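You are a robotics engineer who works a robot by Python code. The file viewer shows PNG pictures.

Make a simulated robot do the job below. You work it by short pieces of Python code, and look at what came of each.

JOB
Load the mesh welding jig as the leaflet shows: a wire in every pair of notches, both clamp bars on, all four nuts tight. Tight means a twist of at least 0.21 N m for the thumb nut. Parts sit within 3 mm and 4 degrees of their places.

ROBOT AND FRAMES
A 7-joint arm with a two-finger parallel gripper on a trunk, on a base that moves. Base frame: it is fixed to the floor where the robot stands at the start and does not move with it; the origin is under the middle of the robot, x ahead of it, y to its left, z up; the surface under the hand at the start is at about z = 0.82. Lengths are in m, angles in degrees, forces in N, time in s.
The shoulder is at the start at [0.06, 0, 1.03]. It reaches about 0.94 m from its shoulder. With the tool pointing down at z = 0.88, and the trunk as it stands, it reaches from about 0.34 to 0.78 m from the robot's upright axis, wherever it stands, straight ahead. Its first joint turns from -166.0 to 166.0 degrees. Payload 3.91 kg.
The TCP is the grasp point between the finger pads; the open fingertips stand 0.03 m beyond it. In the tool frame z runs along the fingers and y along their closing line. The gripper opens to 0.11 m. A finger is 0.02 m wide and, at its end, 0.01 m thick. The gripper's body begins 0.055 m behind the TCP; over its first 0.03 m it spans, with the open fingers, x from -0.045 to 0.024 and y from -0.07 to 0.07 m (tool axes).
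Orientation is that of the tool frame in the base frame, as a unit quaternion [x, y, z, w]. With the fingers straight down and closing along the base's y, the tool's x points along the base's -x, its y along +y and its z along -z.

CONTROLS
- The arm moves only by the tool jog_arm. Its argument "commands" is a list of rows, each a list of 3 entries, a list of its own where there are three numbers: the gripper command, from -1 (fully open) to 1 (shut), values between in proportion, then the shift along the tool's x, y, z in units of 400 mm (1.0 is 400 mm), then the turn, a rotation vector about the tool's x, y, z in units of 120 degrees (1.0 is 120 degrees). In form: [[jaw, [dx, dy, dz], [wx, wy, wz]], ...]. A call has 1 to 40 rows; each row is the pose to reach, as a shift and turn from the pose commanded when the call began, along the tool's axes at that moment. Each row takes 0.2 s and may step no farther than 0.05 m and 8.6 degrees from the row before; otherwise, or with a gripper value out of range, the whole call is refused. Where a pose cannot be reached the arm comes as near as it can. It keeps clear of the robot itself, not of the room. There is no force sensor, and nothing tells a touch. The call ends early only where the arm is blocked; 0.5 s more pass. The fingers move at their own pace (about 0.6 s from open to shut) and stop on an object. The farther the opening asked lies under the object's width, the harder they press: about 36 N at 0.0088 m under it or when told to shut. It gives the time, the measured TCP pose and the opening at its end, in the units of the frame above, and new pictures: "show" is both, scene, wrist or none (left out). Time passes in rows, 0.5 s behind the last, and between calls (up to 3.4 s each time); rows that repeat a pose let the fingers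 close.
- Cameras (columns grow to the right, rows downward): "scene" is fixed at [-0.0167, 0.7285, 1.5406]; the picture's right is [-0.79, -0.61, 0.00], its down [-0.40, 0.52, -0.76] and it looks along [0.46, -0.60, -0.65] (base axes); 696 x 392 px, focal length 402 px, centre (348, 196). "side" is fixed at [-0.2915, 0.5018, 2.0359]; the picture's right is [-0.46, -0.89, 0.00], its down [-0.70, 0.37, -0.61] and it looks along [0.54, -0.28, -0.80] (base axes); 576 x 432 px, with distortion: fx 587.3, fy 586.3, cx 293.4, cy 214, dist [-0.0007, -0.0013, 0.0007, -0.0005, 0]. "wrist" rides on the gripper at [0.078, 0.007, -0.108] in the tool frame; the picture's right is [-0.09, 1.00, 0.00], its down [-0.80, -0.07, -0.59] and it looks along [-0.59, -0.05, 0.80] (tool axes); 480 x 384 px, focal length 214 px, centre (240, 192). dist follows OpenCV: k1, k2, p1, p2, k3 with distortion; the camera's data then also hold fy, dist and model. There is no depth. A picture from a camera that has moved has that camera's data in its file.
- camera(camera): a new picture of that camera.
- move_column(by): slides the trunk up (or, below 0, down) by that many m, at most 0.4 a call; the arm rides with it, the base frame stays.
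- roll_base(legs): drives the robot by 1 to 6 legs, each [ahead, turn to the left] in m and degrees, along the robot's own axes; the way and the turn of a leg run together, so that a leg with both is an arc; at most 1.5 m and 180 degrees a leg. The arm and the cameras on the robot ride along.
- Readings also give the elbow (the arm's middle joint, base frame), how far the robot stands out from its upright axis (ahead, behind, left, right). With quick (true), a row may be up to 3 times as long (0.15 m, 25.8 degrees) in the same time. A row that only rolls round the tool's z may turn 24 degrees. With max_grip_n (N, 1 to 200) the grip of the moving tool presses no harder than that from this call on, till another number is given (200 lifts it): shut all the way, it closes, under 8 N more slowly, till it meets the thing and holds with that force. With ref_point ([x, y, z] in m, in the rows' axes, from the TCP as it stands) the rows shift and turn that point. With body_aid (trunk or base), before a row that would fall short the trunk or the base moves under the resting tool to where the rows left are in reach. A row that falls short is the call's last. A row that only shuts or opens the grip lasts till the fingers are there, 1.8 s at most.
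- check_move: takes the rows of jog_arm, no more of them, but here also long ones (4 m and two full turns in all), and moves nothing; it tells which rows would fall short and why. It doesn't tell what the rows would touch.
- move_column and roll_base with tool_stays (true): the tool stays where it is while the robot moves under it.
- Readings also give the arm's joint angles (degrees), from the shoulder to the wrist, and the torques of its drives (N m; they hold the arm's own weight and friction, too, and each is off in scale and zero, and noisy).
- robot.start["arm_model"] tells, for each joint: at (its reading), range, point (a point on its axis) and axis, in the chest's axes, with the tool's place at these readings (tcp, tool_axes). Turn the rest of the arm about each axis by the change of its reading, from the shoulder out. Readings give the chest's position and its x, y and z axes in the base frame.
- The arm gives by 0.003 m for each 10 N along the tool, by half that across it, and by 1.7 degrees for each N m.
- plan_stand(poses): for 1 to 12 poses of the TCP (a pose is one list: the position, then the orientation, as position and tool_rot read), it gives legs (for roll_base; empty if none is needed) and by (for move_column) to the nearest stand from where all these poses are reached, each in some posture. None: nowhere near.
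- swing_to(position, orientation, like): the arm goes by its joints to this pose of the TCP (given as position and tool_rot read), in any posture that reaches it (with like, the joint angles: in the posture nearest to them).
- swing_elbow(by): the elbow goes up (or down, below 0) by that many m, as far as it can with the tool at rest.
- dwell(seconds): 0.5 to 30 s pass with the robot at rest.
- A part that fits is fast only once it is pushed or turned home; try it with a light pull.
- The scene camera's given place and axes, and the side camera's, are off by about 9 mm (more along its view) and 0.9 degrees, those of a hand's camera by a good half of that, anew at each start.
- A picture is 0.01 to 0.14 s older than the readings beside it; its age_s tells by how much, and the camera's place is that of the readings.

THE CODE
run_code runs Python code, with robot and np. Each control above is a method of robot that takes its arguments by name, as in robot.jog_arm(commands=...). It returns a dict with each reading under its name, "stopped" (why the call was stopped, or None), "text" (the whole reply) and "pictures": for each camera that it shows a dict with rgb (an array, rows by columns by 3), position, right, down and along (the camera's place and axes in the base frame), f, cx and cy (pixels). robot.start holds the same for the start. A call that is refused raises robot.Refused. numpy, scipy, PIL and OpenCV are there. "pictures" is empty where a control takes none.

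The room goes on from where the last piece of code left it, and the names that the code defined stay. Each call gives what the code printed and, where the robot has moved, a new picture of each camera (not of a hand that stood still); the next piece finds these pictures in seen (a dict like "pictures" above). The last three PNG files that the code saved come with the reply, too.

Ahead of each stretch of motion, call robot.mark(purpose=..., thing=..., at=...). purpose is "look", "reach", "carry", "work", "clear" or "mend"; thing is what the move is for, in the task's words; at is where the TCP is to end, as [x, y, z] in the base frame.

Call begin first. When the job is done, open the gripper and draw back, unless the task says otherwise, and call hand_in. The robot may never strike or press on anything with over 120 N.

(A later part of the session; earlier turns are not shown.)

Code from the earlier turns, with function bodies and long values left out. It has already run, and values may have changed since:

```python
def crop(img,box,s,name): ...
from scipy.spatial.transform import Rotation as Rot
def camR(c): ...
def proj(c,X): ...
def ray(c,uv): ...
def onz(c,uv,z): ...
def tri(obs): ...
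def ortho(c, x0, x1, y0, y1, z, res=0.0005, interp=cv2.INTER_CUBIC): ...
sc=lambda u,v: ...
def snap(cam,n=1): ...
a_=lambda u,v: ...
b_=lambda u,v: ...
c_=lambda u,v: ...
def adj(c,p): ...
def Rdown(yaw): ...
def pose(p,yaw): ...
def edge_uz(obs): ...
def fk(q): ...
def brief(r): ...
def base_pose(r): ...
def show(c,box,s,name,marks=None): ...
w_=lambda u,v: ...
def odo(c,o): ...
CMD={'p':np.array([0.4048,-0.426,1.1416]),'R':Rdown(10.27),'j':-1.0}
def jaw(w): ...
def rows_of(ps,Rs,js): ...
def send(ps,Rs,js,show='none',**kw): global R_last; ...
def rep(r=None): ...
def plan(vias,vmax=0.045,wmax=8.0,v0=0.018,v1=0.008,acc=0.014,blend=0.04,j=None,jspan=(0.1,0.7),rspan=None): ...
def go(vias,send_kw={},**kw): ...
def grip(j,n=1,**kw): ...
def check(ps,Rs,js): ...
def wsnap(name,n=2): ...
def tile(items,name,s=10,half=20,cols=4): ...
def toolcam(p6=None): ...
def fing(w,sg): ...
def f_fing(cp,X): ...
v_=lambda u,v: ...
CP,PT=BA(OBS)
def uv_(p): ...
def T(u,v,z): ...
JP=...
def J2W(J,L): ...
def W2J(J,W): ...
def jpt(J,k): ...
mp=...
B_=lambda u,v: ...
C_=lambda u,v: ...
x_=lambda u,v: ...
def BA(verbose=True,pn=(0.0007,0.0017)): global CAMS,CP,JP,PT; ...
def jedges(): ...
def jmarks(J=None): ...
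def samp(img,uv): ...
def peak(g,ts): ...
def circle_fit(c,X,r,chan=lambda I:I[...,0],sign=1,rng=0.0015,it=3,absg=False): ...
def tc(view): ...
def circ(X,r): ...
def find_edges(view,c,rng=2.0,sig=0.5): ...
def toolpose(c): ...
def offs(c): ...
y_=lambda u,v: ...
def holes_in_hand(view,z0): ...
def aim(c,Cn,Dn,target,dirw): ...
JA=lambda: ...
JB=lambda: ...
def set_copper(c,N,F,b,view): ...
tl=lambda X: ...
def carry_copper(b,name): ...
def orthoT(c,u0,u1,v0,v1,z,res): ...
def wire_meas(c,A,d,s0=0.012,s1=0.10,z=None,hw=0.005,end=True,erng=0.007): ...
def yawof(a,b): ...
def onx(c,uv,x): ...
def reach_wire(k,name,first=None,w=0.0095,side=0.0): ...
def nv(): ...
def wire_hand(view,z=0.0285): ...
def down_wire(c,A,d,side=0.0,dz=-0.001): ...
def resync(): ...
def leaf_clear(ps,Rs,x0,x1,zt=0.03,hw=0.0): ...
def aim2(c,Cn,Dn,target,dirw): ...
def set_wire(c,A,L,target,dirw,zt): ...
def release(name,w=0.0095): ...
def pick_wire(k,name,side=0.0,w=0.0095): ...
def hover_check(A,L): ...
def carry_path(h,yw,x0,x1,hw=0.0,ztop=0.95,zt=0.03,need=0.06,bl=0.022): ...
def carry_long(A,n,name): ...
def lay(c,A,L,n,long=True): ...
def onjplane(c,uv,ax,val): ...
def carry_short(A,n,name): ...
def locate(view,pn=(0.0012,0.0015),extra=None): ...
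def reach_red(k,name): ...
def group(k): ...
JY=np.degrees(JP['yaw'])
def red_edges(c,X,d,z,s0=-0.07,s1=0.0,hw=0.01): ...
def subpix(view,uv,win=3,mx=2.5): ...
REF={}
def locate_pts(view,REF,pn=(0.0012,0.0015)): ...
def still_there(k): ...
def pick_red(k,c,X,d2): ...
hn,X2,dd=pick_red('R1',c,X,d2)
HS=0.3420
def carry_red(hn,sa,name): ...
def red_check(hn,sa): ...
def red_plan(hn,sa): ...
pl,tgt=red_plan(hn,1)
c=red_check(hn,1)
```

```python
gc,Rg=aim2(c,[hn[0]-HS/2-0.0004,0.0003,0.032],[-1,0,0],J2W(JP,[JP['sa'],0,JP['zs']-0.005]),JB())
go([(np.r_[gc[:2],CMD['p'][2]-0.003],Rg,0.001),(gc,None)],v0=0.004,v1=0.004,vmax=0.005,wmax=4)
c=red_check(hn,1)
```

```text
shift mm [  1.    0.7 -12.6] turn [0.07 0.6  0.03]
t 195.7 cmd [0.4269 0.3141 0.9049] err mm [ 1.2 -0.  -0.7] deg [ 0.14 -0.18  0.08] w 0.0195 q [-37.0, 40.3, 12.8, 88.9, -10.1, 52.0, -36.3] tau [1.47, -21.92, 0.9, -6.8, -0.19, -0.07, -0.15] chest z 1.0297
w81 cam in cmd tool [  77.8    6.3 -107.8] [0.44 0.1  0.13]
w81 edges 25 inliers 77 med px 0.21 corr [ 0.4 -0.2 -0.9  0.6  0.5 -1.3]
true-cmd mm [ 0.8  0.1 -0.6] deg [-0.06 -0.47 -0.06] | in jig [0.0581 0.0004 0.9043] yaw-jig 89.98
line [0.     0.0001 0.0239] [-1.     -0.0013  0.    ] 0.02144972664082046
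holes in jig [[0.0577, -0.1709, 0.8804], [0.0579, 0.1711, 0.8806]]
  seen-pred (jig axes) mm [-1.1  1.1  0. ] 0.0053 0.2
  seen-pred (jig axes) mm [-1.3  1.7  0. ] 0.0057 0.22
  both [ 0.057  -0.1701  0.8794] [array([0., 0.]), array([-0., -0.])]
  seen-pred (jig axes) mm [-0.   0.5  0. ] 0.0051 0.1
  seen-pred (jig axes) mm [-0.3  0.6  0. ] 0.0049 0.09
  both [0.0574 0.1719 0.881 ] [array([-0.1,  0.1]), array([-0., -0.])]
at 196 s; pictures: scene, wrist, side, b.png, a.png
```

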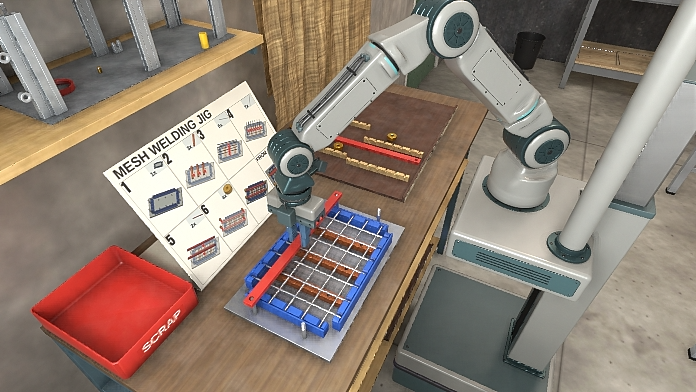

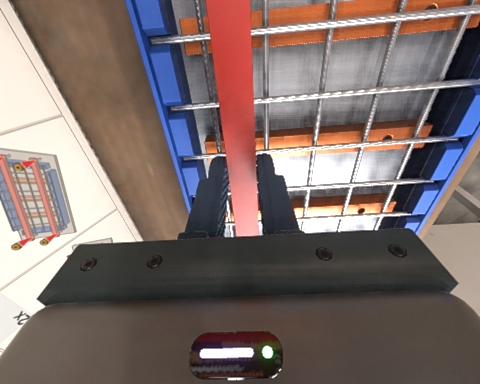

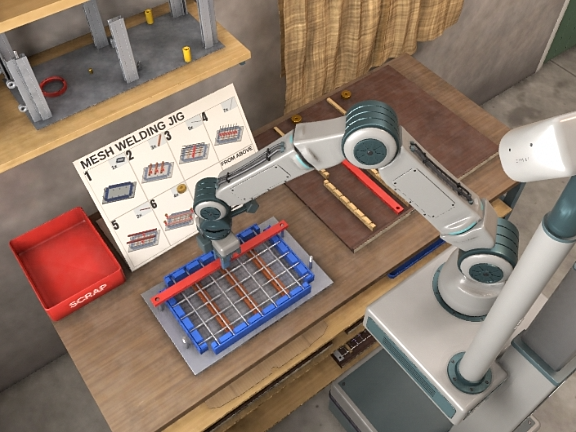

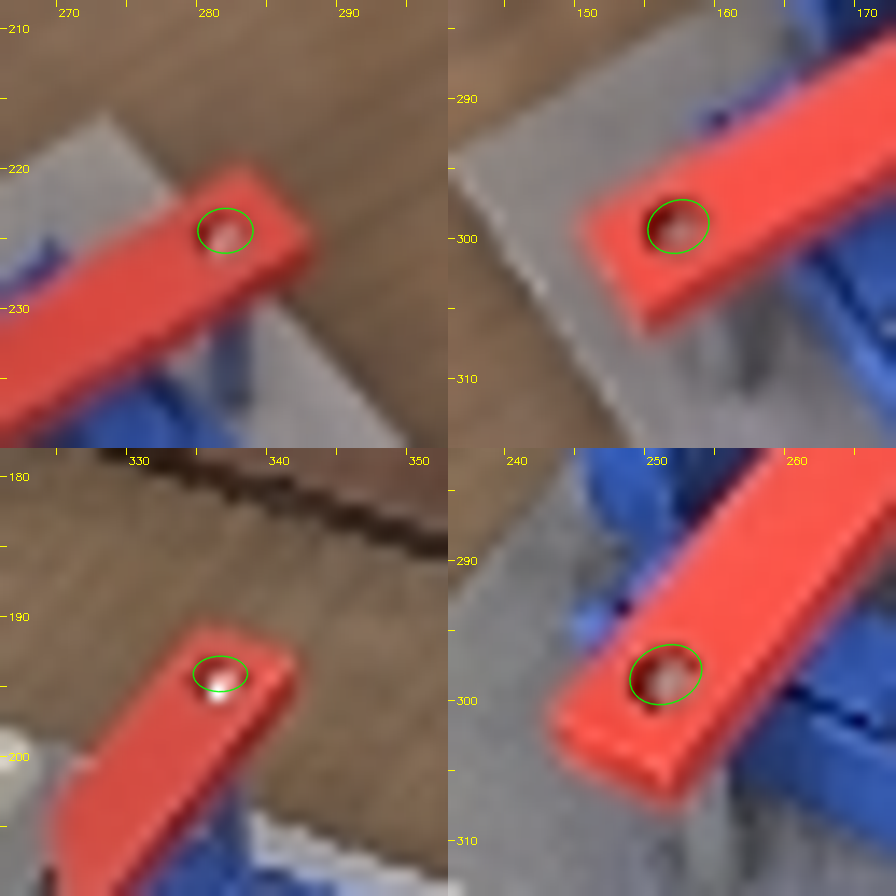

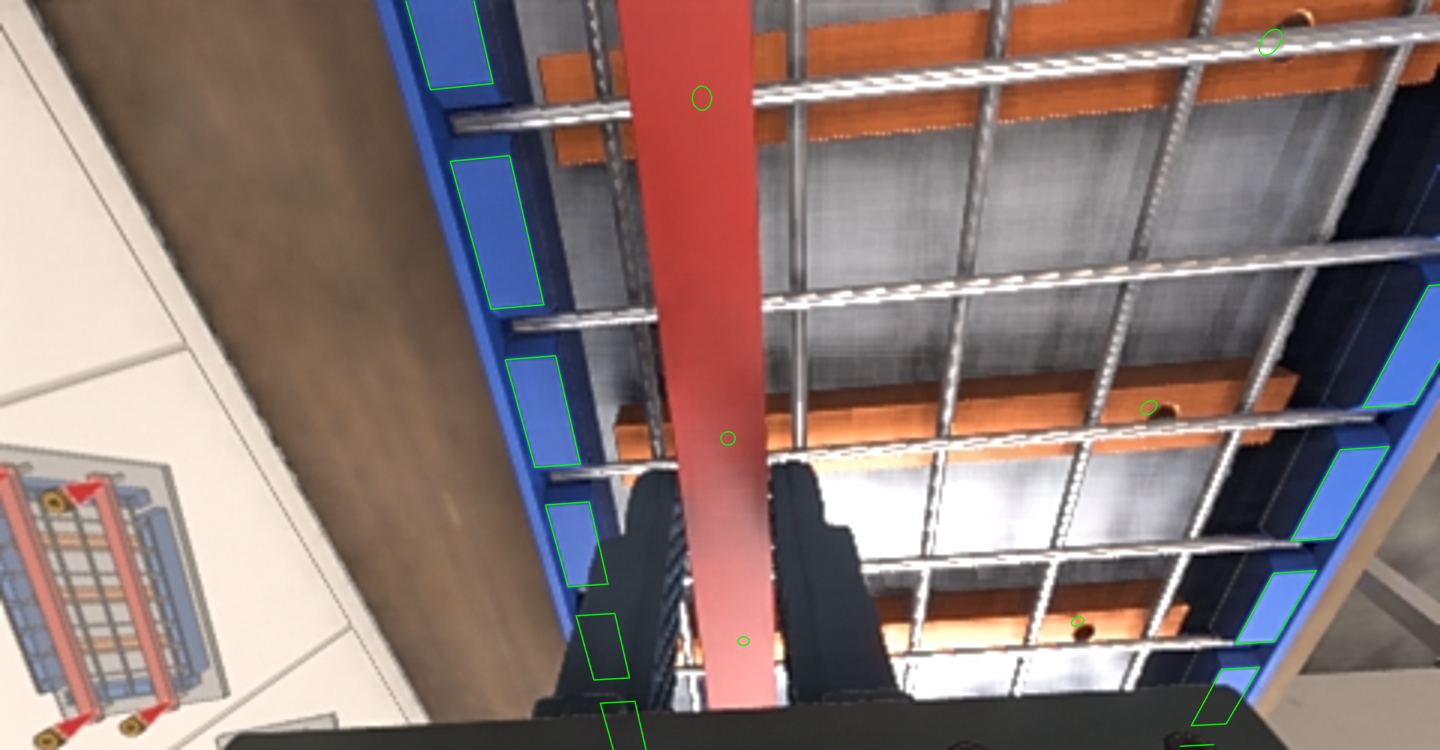

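```python
g=CMD['p']-0.0006*JA()-0.0004*JB(); g[2]=0.8858
go([(g,None)],v0=0.006,v1=0.004,vmax=0.008)
c=red_check(hn,1)
```

```text
t 196.5 cmd [0.4263 0.3136 0.8858] err mm [ 1.8  1.7 12.2] deg [ 0.17 -0.5  -0.01] w 0.0195 q [-37.1, 41.1, 12.7, 89.0, -10.4, 50.9, -36.1] tau [1.74, -8.8, -0.28, 0.13, -0.1, -0.12, -0.12] chest z 1.0308
w82 cam in cmd tool [  77.4    6.4 -120.5] [0.61 0.01 0.12]
w82 edges 23 inliers 73 med px 0.17 corr [ 0.1 -1.   0.2  0.5  0.7 -1.5]
true-cmd mm [ 1.3  0.7 10.9] deg [ 0.07 -0.63 -0.03] | in jig [0.0581 0.0005 0.8967] yaw-jig 90.0
line [0.     0.0012 0.0239] [-1.      0.0059  0.    ] 0.021253634022124317
holes in jig [[0.0579, -0.1707, 0.8724], [0.0579, 0.1713, 0.8732]]
  seen-pred (jig axes) mm [-1.7  0.8  0. ] 0.006 0.22
  seen-pred (jig axes) mm [-1.7  1.6  0. ] 0.0055 0.22
  both [ 0.057  -0.1704  0.871 ] [array([0., 0.]), array([-0., -0.])]
  seen-pred (jig axes) mm [0.5 1.4 0. ] 0.0045 0.21
  seen-pred (jig axes) mm [0.2 0.8 0. ] 0.0049 0.22
  both [0.0569 0.1732 0.8756] [array([-0.1,  0.1]), array([-0., -0.])]
at 197 s; pictures: scene, wrist, side, b.png, a.png
```

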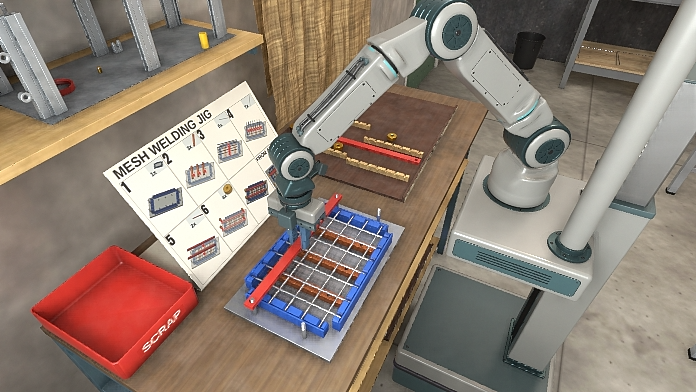

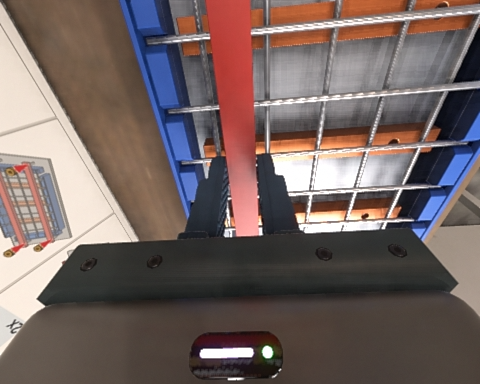

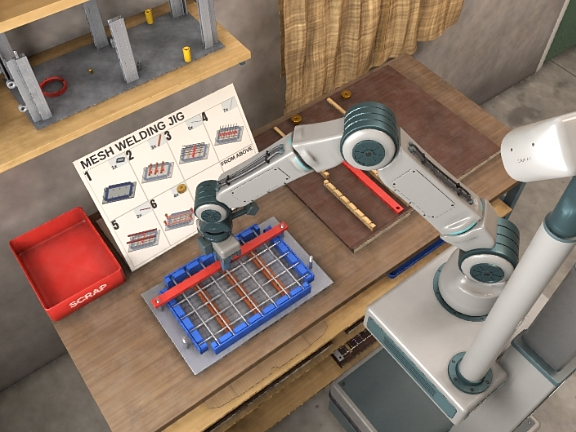

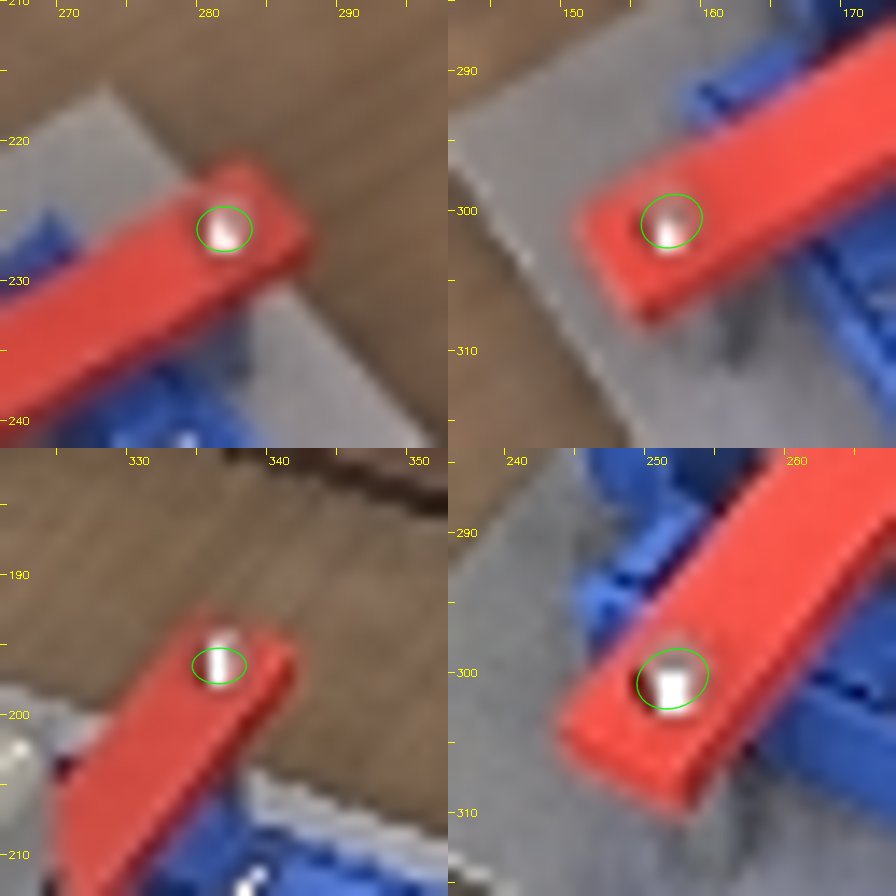

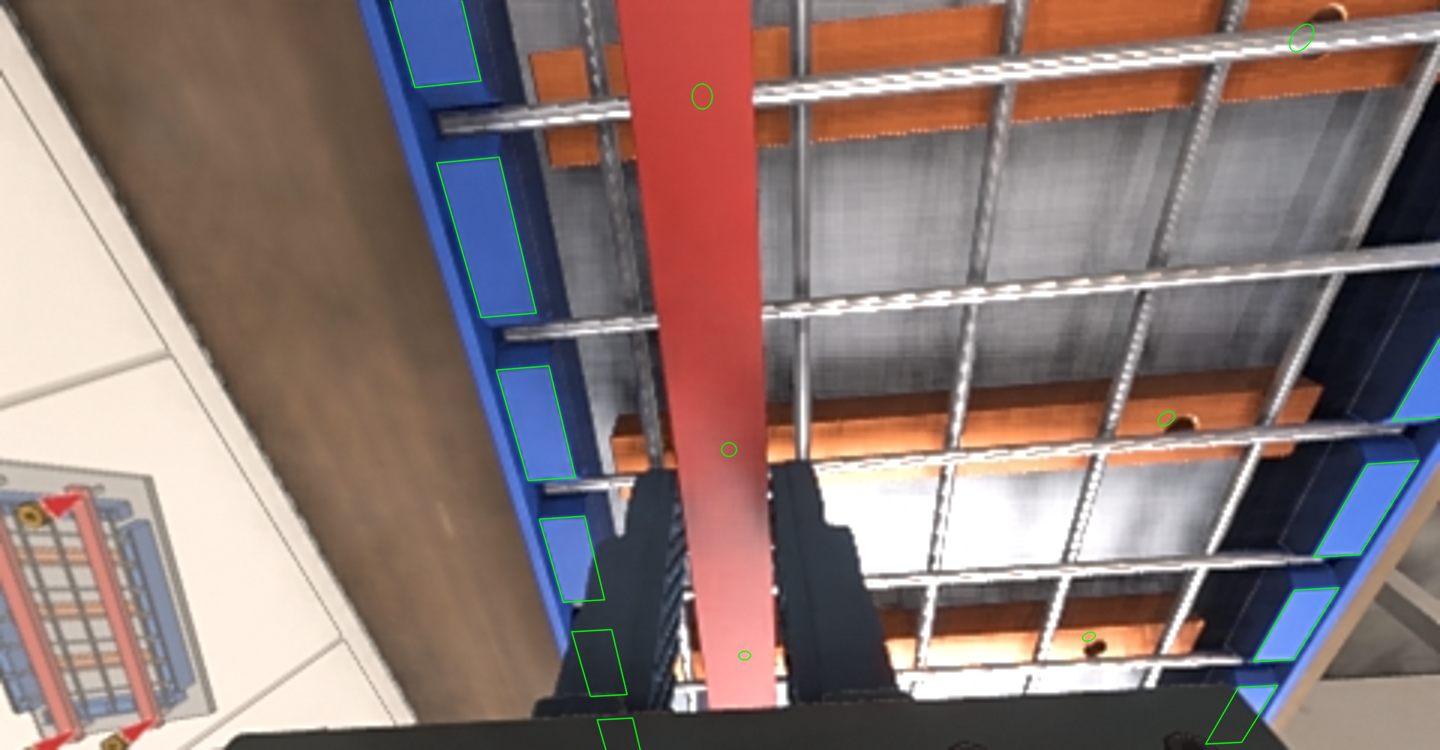

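```python
def studmarks(c,k):
    p=J2W(JP,jpt(JP,mp[k])); return [proj(c,circ([p[0],p[1],z],0.004)) for z in (0.877,0.865,0.8535,0.83)]
its=[]
for v,k in (('w7','s4'),('w51','s4'),('w15','s2'),('w66','s2')):
    c_=CAMS[v]; p=J2W(JP,jpt(JP,mp[k])); ctr=proj(c_,[p[0],p[1],0.858]); its+=[(c_,ctr,None),(c_,ctr,studmarks(c_,k))]
tile(its,'a.png',s=5,half=46,cols=4)
sc_=adj(snap('scene',4),CP['scene']); sd=adj(snap('side',4),CP['side'])
show(sc_,(235,255,315,330),14,'b.png'); show(sd,(235,205,315,270),14,'c.png')
```

```text
at 197 s; pictures: a.png, b.png, c.png
```

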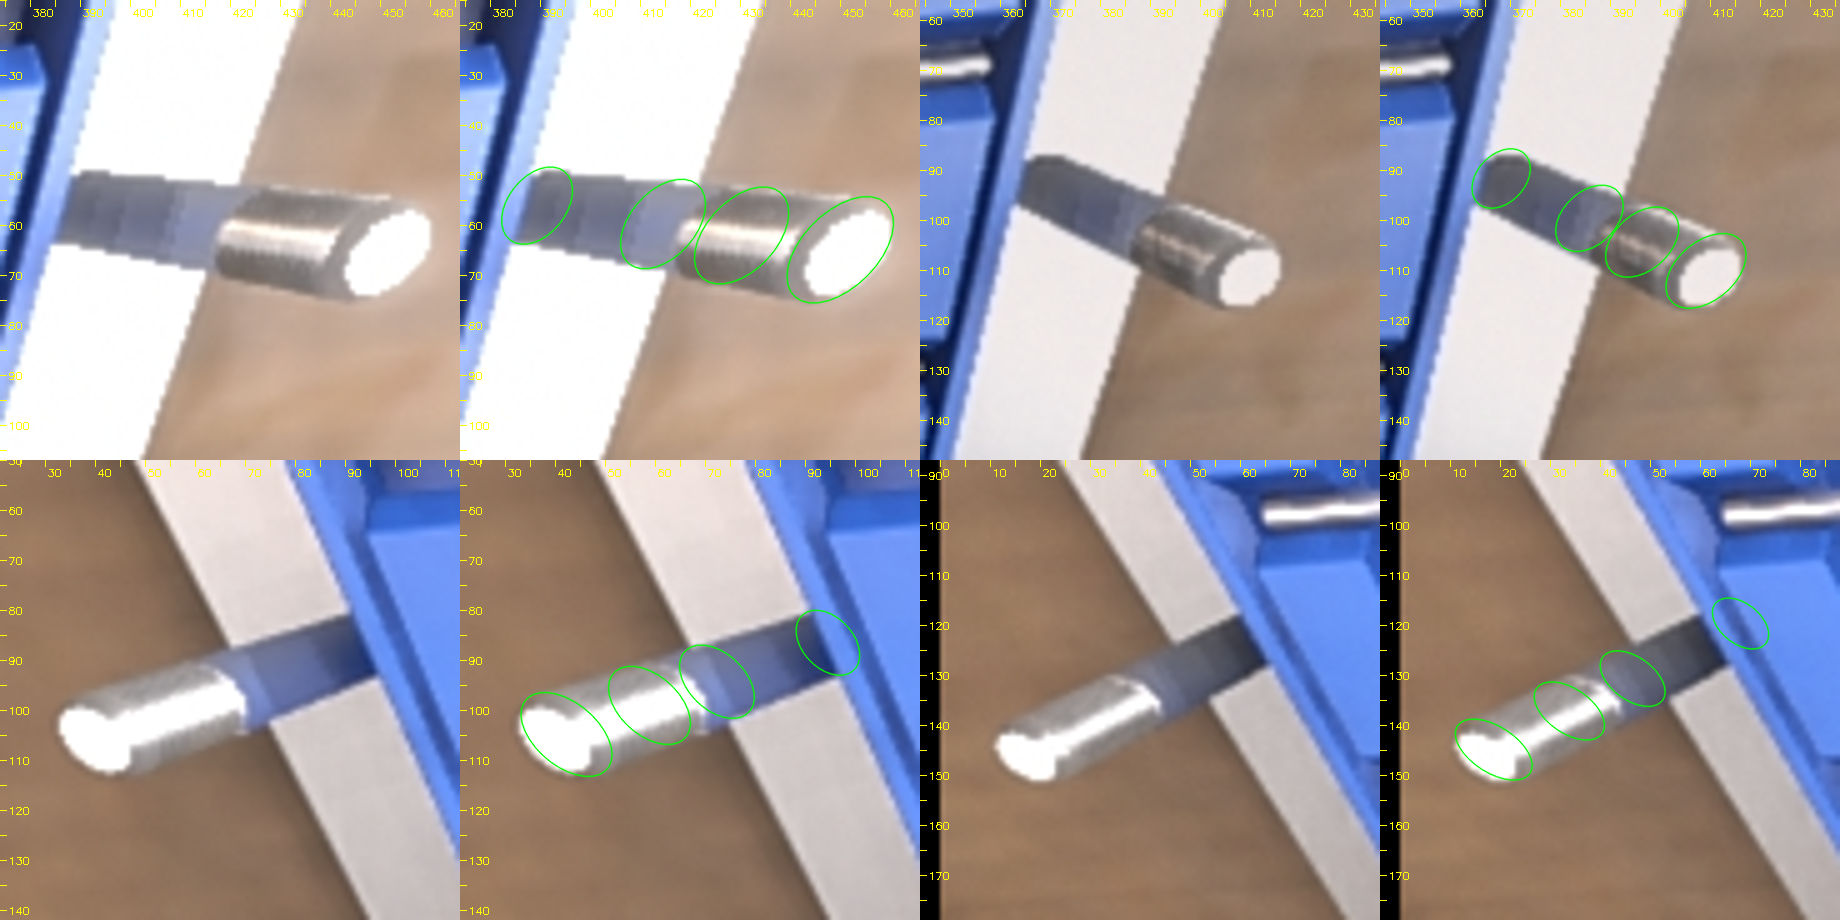

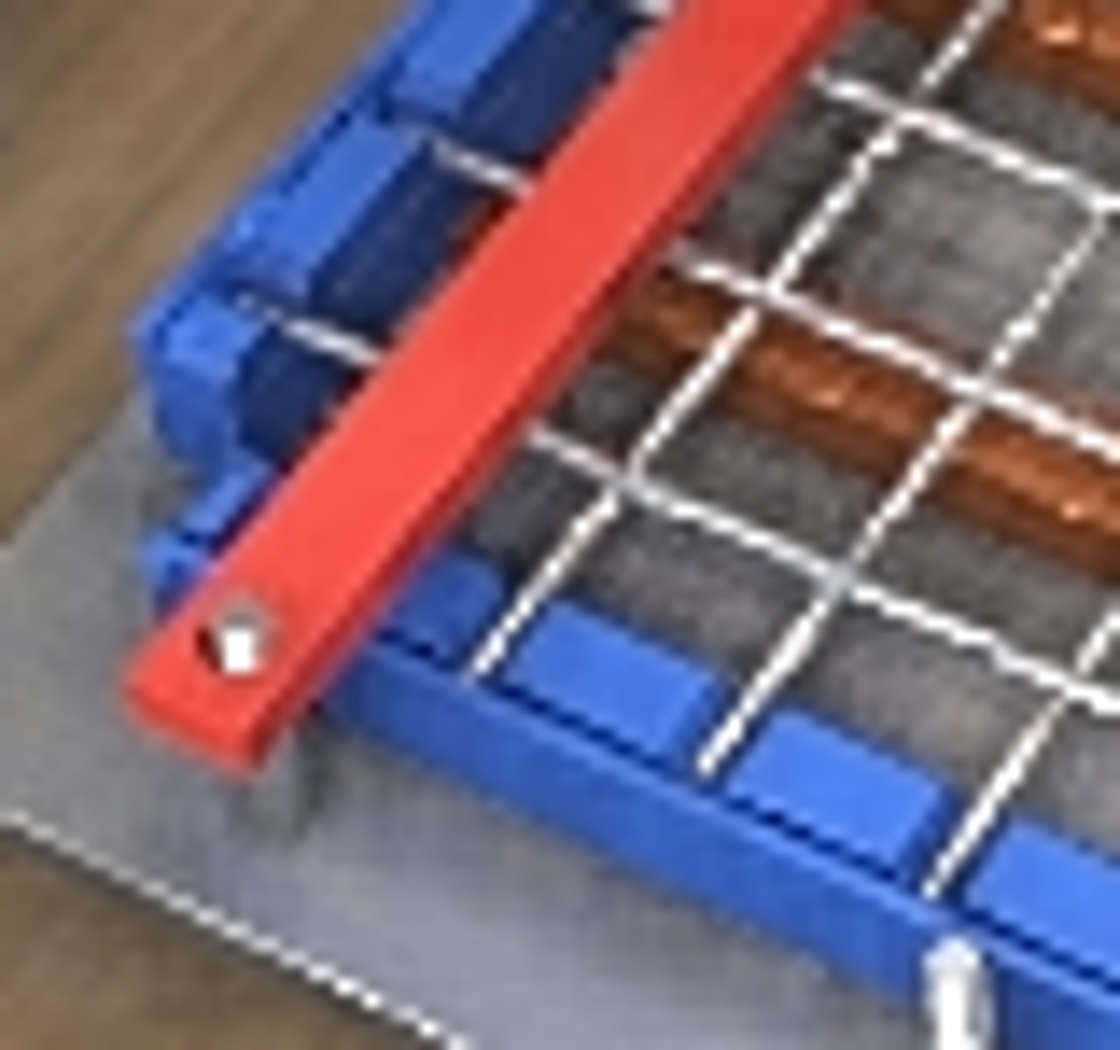

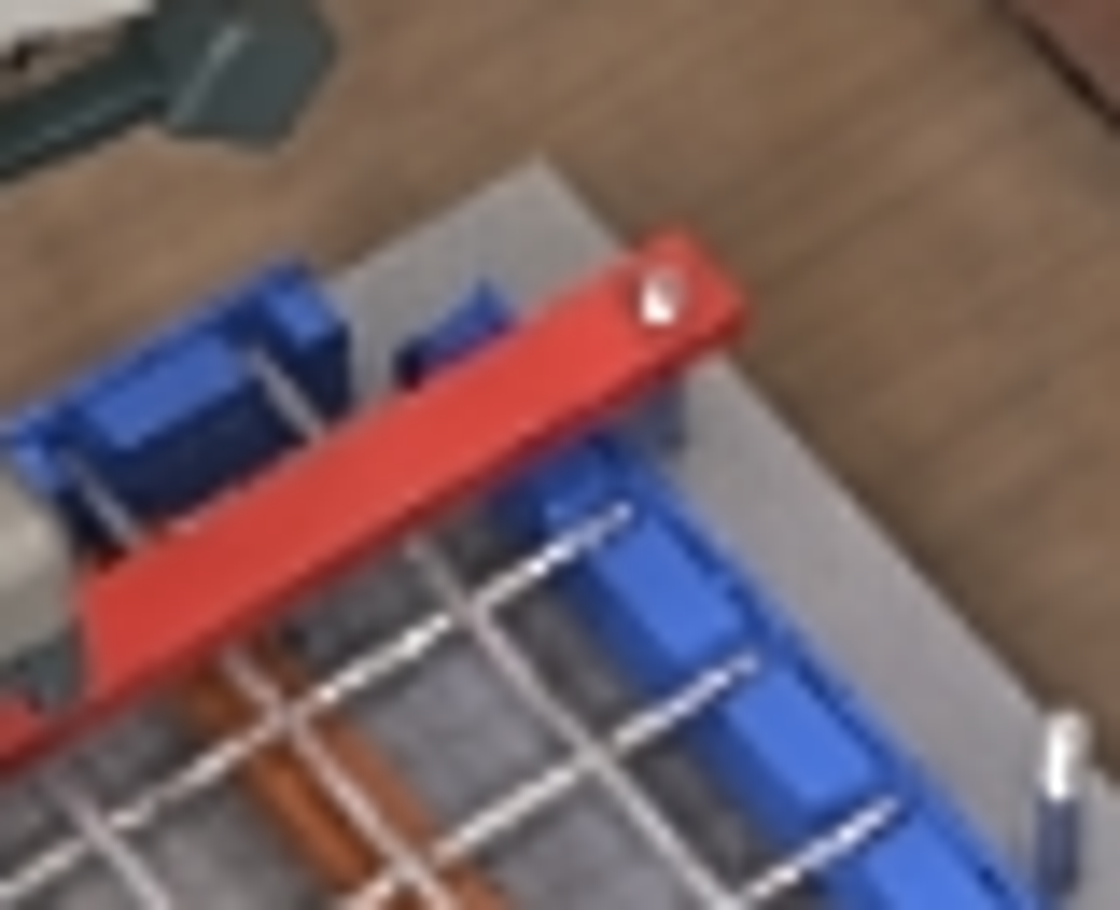

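```python
robot.mark(purpose='mend',thing='clamp bar 1, centre it on the studs',at=J2W(JP,[JP['sa'],0,0.887]).tolist())
g=CMD['p']-0.0004*JA()-0.0007*JB(); R0=CMD['R']; Rg=Rot.from_rotvec(np.radians(0.3)*JB())*R0
ps=[np.r_[CMD['p'][:2],0.893],np.r_[g[:2],0.8985],np.r_[g[:2],0.8985],np.r_[g[:2],0.896],np.r_[g[:2],0.8935]]
rep(send(ps,[R0,Rg,Rg,Rg,Rg],[1.0]*5))
v=nv(); wsnap(v,1); c,E=locate(v); offs(c)
```

```text
t 198.0 cmd [0.4261 0.3129 0.8935] err mm [-1.1  0.4  0. ] deg [-0.06 -0.42 -0.01] w 0.0195 q [-37.0, 41.1, 12.8, 89.6, -10.3, 50.7, -36.2] tau [1.28, -22.04, 1.16, -6.17, 0.03, 0.4, -0.14] chest z 1.03
w83 cam in cmd tool [  77.7    7.5 -108.2] [0.41 0.2  0.11]
w83 edges 23 inliers 81 med px 0.21 corr [-0.4 -0.5 -0.6  0.1  0.3 -2.1]
true-cmd mm [ 0.3 -0.2 -0.6] deg [-0.13 -0.49  0.  ] | in jig [ 0.0565 -0.0009  0.8929] yaw-jig 90.03
at 198 s; pictures: scene, wrist, side
```

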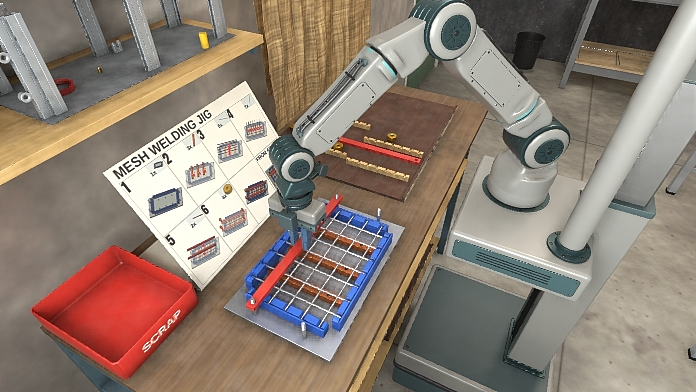

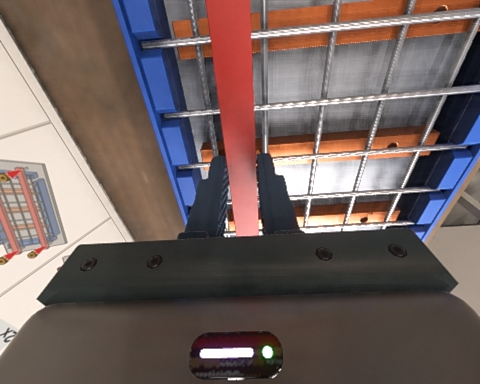

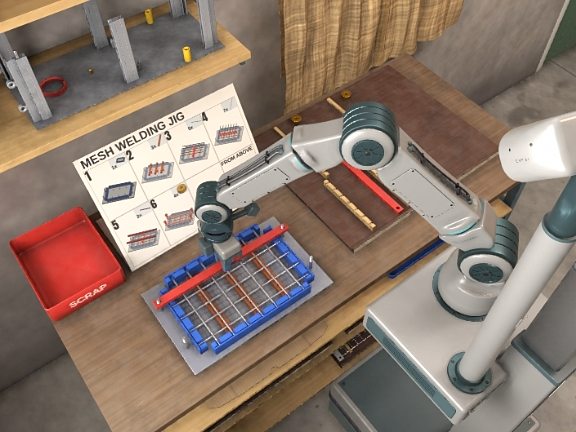

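```python
robot.mark(purpose='carry',thing='clamp bar 1',at=J2W(JP,[JP['sa'],0,0.887]).tolist())
g=CMD['p'].copy(); g[2]=0.8865
go([(g,None)],v0=0.004,v1=0.003,vmax=0.004)
c=red_check(hn,1)
```

```text
t 198.7 cmd [0.4261 0.3129 0.8865] err mm [1.1 0.  2.8] deg [ 0.26 -0.39 -0.09] w 0.0195 q [-36.9, 41.6, 12.8, 89.6, -10.4, 50.1, -36.2] tau [0.26, -18.21, 0.82, -5.15, -0.06, -0.11, -0.02] chest z 1.0305
w84 cam in cmd tool [  78.2    7.3 -110.2] [ 0.61 -0.01  0.01]
w84 edges 19 inliers 73 med px 0.15 corr [-0.4  0.1 -0.8 -0.1 -0.6 -0.2]
true-cmd mm [0.9 0.2 2.2] deg [ 0.12 -0.64 -0.03] | in jig [ 0.0572 -0.0006  0.8887] yaw-jig 90.0
line [0.     0.0007 0.0239] [-1.     0.008  0.   ] 0.019848553111793163
holes in jig [[0.0569, -0.1718, 0.8643], [0.0569, 0.1702, 0.8654]]
  seen-pred (jig axes) mm [-1.5 -1.5  0. ] 0.0032 0.07
  seen-pred (jig axes) mm [-1.8  1.2  0. ] 0.0037 0.13
  both [ 0.0577 -0.175   0.8599] [array([0. , 0.1]), array([-0.1, -0.1])]
  seen-pred (jig axes) mm [ 0.8 -0.9  0. ] 0.0038 0.14
  seen-pred (jig axes) mm [0.6 0.5 0. ] 0.0059 0.09
  both [0.0594 0.1691 0.8621] [array([-0. ,  0.1]), array([-0.1, -0.1])]
at 199 s; pictures: scene, wrist, side, b.png, a.png
```

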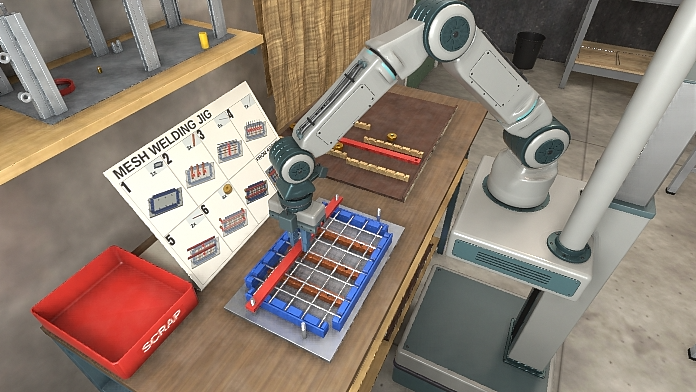

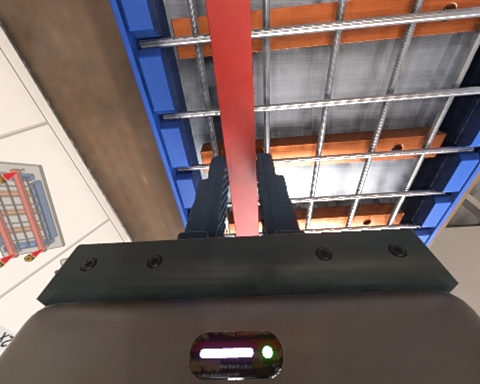

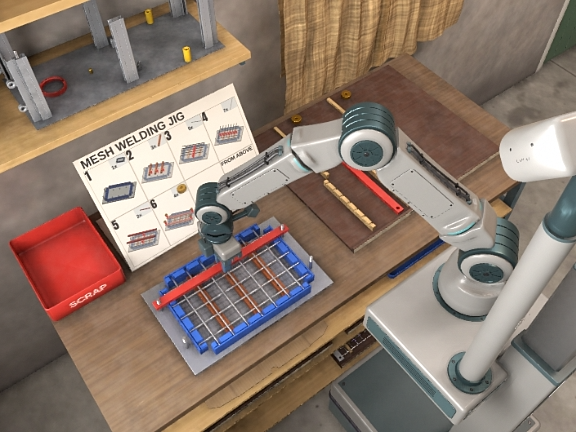

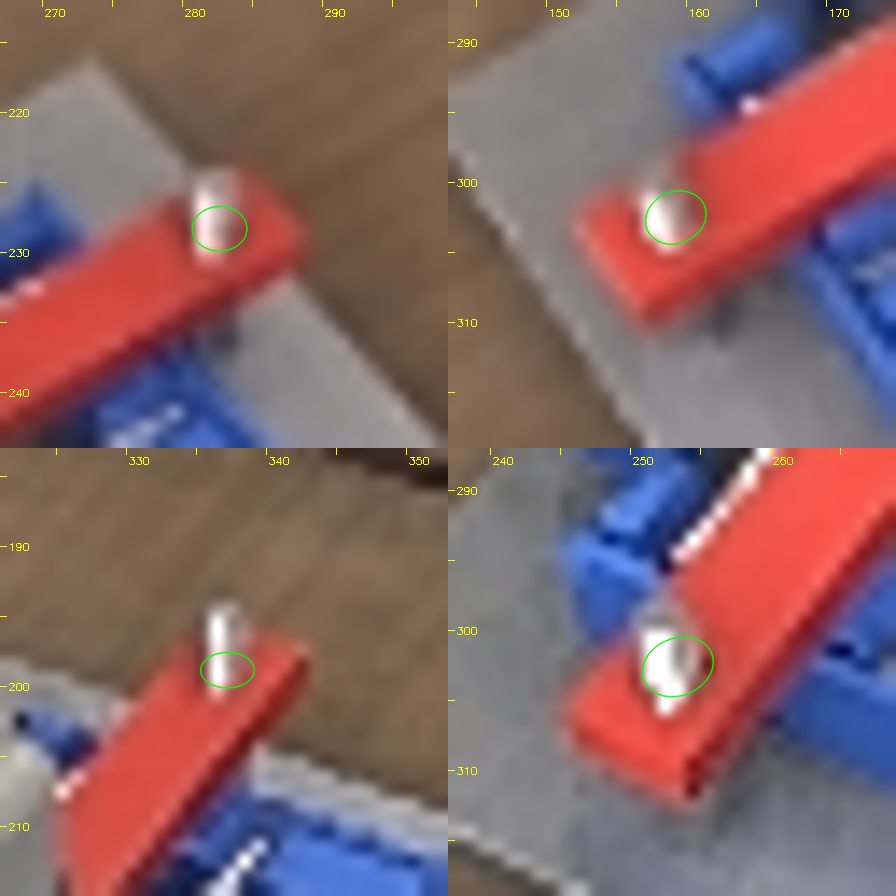

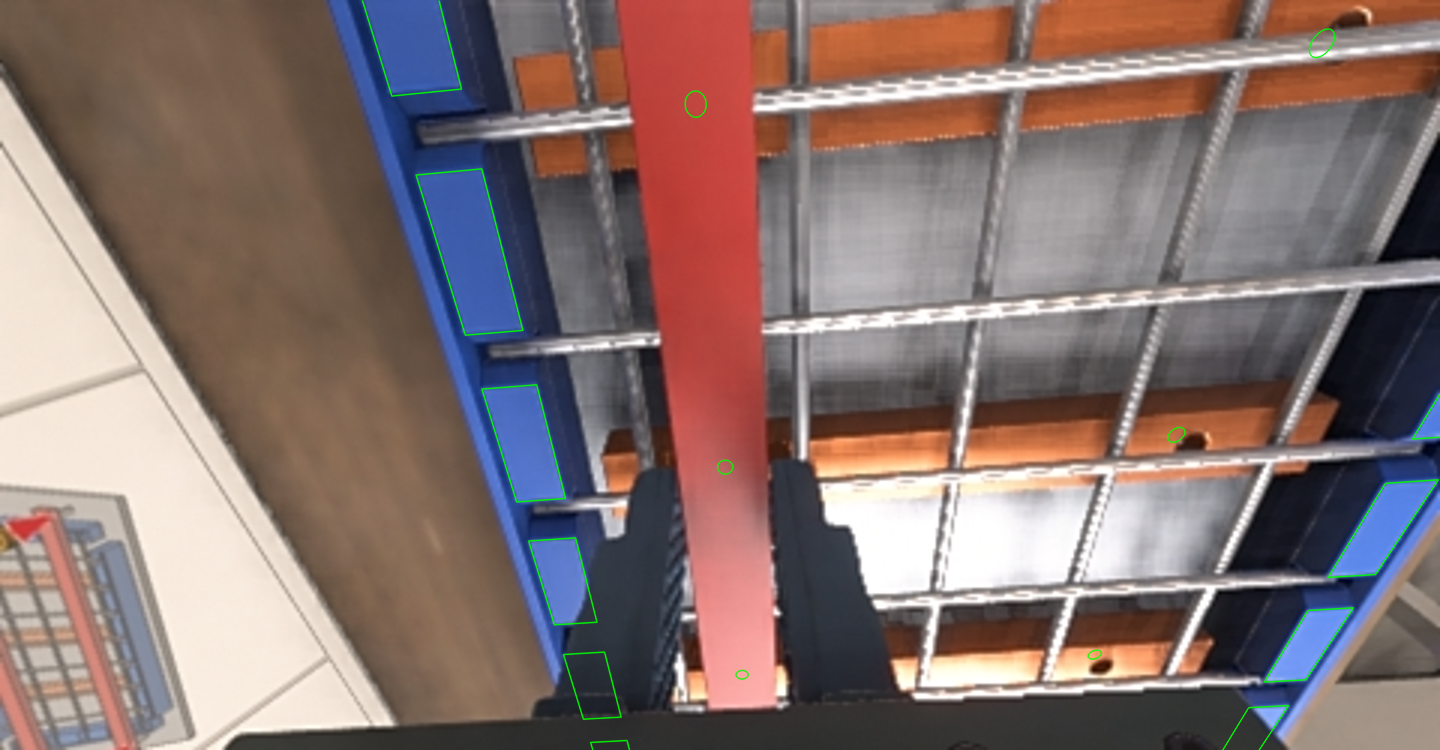

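```python
release('clamp bar 1',w=0.03)
reach_red('R2','clamp bar 2')
v=nv(); wsnap(v,2); c=locate_pts(v,REF); offs(c); still_there('R2')
d=PT['R2f']-PT['R2n']; d/=np.linalg.norm(d); g=PT['R2n']+HS/2*d
X,d2,wd,n=red_edges(c,g,d,PT['R2n'][2],-0.08,0.03); print(X,g,yawof([0,0],d2),yawof([0,0],d),wd,n)
p,R=toolpose(c); print('comb in tool',R.inv().apply(PT['K2_7fl']-p),'bar',R.inv().apply(X-p))
m=dict(REF); m.update({k:PT[k] for k in ('N1','N2')}); show(c,(0,0,480,250),4,'a.png',m)
```

```text
t 199.5 cmd [0.4261 0.3129 0.8865] err mm [ 0.   0.3 -1. ] deg [-0.24 -0.27 -0.08] w 0.0307 q [-37.0, 41.9, 12.8, 89.5, -10.4, 50.3, -36.2] tau [0.79, -20.47, 1.17, -6.11, -0.01, 0.06, -0.1] chest z 1.0303
t 203.3 cmd [ 0.5643 -0.1249  0.897 ] err mm [-0.9  0.7 -1.4] deg [ 0.01 -0.11  0.09] w 0.0307 q [-3.8, 27.6, -12.0, 114.4, 8.9, 38.8, -14.4] tau [0.38, -16.57, -1.19, -4.87, -0.15, -0.1, -0.05] chest z 1.0307
w85 cam in cmd tool [  79.6    8.2 -108.2] [ 0.09 -0.02 -0.01]
w85 pts 11 res [-0.3  0.   0.2  0.4  0.  -0.3  0.1  0.1 -0.1 -0.1 -0.1 -0.4  0.1  0.2  0.   0.1 -0.1 -0.2  0.1 -0.  -0.1  0. ] corr [-0.5 -0.6  0.9  0.1 -0.1 -0.4]
true-cmd mm [-1.   0.8 -1.7] deg [-0.11 -0.03  0.03] | in jig [ 0.1178 -0.4546  0.8953] yaw-jig 1.13
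hole shift in side picture [array([0.1, 0.5, 0. ]), array([0.1, 0.1, 0. ])]
[ 0.5646 -0.1254  0.8368] [ 0.5645 -0.1249  0.8368] 10.86098769797117 10.806293482729489 0.020035193964537353 28
comb in tool [-0.0125 -0.0299  0.0536] bar [-0.0011 -0.0014  0.0585]
at 203 s; pictures: scene, wrist, side, a.png
```

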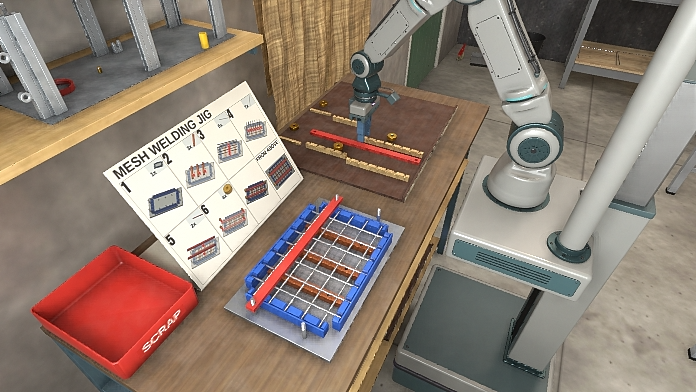

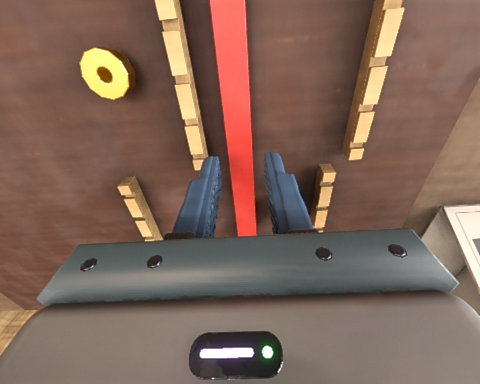

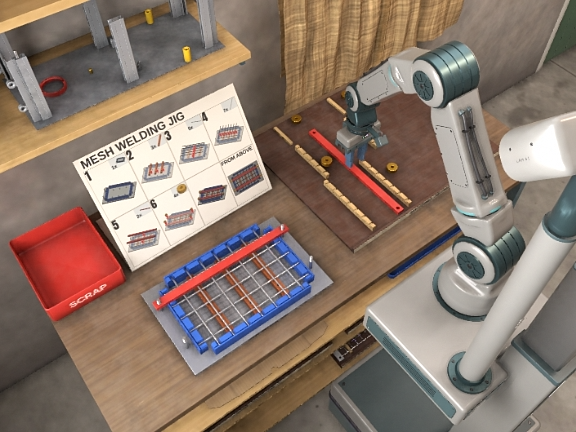

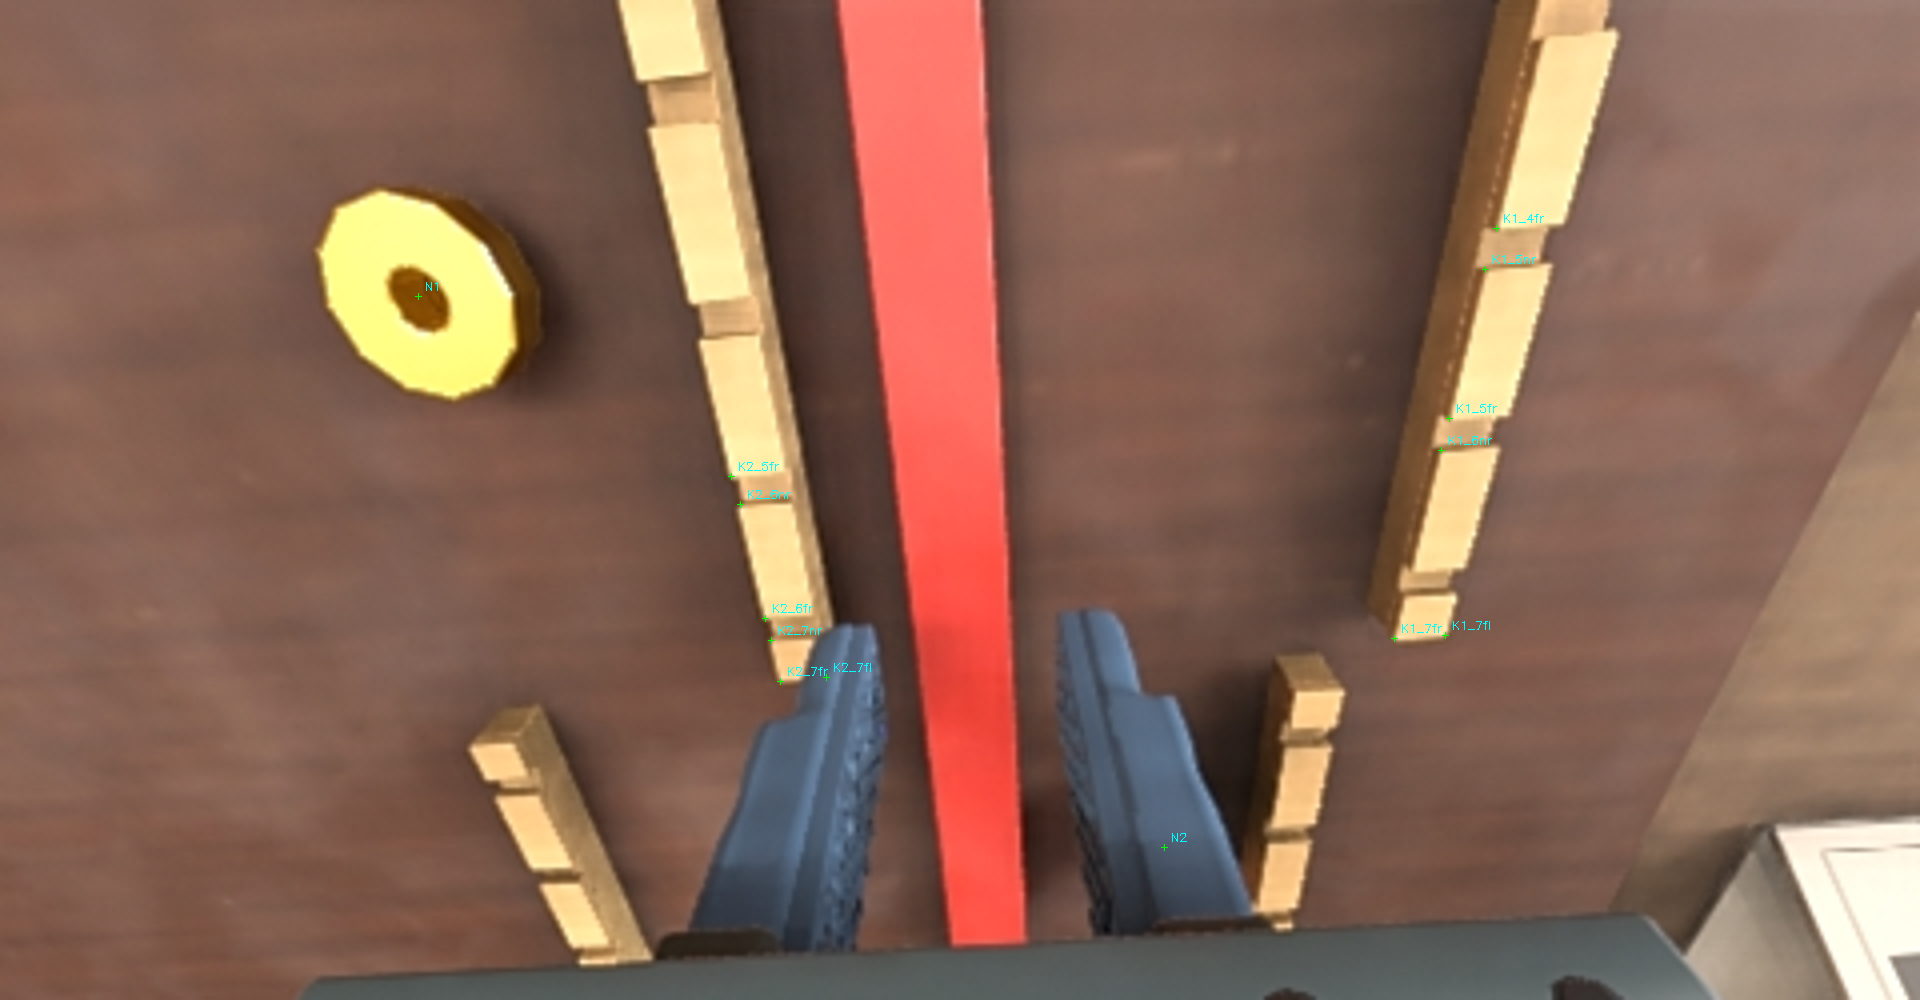

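```python
def pick_red(k,c,X,d2):
    gc,Rg=aim2(c,[0,0,0.024],[-1,0,0],X,d2); gc[2]=0.8605
    go([(np.r_[gc[:2],0.878],Rg,0.004),(gc,None)],v0=0.010,v1=0.004,acc=0.008,j=jaw(0.027),jspan=(0,1))
    r=grip(1.0); assert 0.017<r['grip_width']<0.022
    v=nv(); wsnap(v,2); c=locate_pts(v,REF); offs(c); p,R=toolpose(c)
    hn=R.inv().apply(PT[k+'n']-p); X2,dd,wd,n=red_edges(tc(v),[0,0],np.array([-1.,0,0]),hn[2],-0.08,-0.02)
    print('near hole in tool',hn,'line',X2,dd,wd)
    return hn,X2,dd
hn,X2,dd=pick_red('R2',c,X,d2)
sh=still_there('R2'); assert np.abs(sh).max()<3 and abs(hn[0]-HS/2)<0.003
pl,tgt=red_plan(hn,-1)
robot.mark(purpose='carry',thing='clamp bar 2',at=tgt.tolist())
rep(send(*pl))
c=red_check(hn,-1)
```

```text
shift mm [  1.3  -1.3 -34.5] turn [0.11 0.03 0.03]
t 204.4 cmd [ 0.5657 -0.1262  0.8605] err mm [ 0.   0.3 -1.6] deg [-0.1  -0.14  0.06] w 0.0275 q [-2.4, 31.9, -10.7, 114.9, 10.2, 34.0, -15.8] tau [0.94, -17.67, -1.08, -4.4, -0.1, -0.05, -0.11] chest z 1.0307
t 204.9 cmd [ 0.5657 -0.1262  0.8605] err mm [ 0.   0.3 -1.2] deg [-0.1  -0.14  0.06] w 0.0192 q [-2.4, 31.9, -10.8, 114.8, 10.2, 34.1, -15.7] tau [0.21, -16.98, -1.22, -4.64, -0.14, -0.09, -0.07] chest z 1.0307
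w86 cam in cmd tool [  79.1    7.7 -108.3] [ 0.2  -0.04  0.1 ]
w86 pts 11 res [-0.1 -0.1  0.3 -0.2 -0.1  0.1 -0.4  0.7  0.2 -0.   0.2 -0.1 -0.3  0.1  0.   0.3  0.1 -0.5 -0.1  0.   0.4 -0.1] corr [-0.8 -0.7  1.4 -0.2  0.2 -1.1]
true-cmd mm [-0.  -0.2 -1.9] deg [-0.22 -0.09 -0.04] | in jig [ 0.1198 -0.4572  0.8586] yaw-jig 1.08
near hole in tool [0.1718 0.0017 0.0216] line [0.     0.0002 0.0216] [-1.     -0.0008  0.    ] 0.01973479385829963
hole shift in side picture [array([ 0.4, -1. ,  0. ]), array([0.7, 0.4, 0. ])]
(np.True_, -17, np.float64(0.10806659901779869)) (0.41, 0.04, 0.3, np.float64(0.2518957704463522))
t 208.9 cmd [0.3133 0.2947 0.9175] err mm [-0.   0.2 -0.8] deg [ 0.04 -0.48 -0.14] w 0.0192 q [-43.1, 30.4, 16.3, 105.3, -12.1, 45.7, -23.6] tau [1.06, -18.8, 1.13, -5.82, -0.04, 0.0, -0.1] chest z 1.0306
w87 cam in cmd tool [  78.6    8.7 -107.8] [0.49 0.15 0.18]
w87 edges 29 inliers 88 med px 0.22 corr [-1.4  0.7 -0.8 -0.1 -0.  -0.6]
true-cmd mm [ 0.5 -0.1 -0.1] deg [-0.06 -0.53 -0.16] | in jig [-0.0574  0.0003  0.9174] yaw-jig 89.84
line [0.     0.0001 0.0216] [-1.     -0.0042  0.    ] 0.020846891253686203
holes in jig [[-0.0579, -0.1716, 0.8962], [-0.057, 0.1704, 0.8953]]
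  seen-pred (jig axes) mm [-0.9  1.   0. ] 0.0042 0.1
  seen-pred (jig axes) mm [-0.6  1.7  0. ] 0.0045 0.18
  both [-0.0581 -0.1712  0.8949] [array([-0., -0.]), array([0., 0.])]
  seen-pred (jig axes) mm [-0.4  0.9  0. ] 0.0044 0.04
  seen-pred (jig axes) mm [0.  0.8 0. ] 0.0047 0.07
  both [-0.0573  0.1714  0.8955] [array([-0.1, -0. ]), array([0.1, 0.1])]
at 209 s; pictures: scene, wrist, side, b.png, a.png
```

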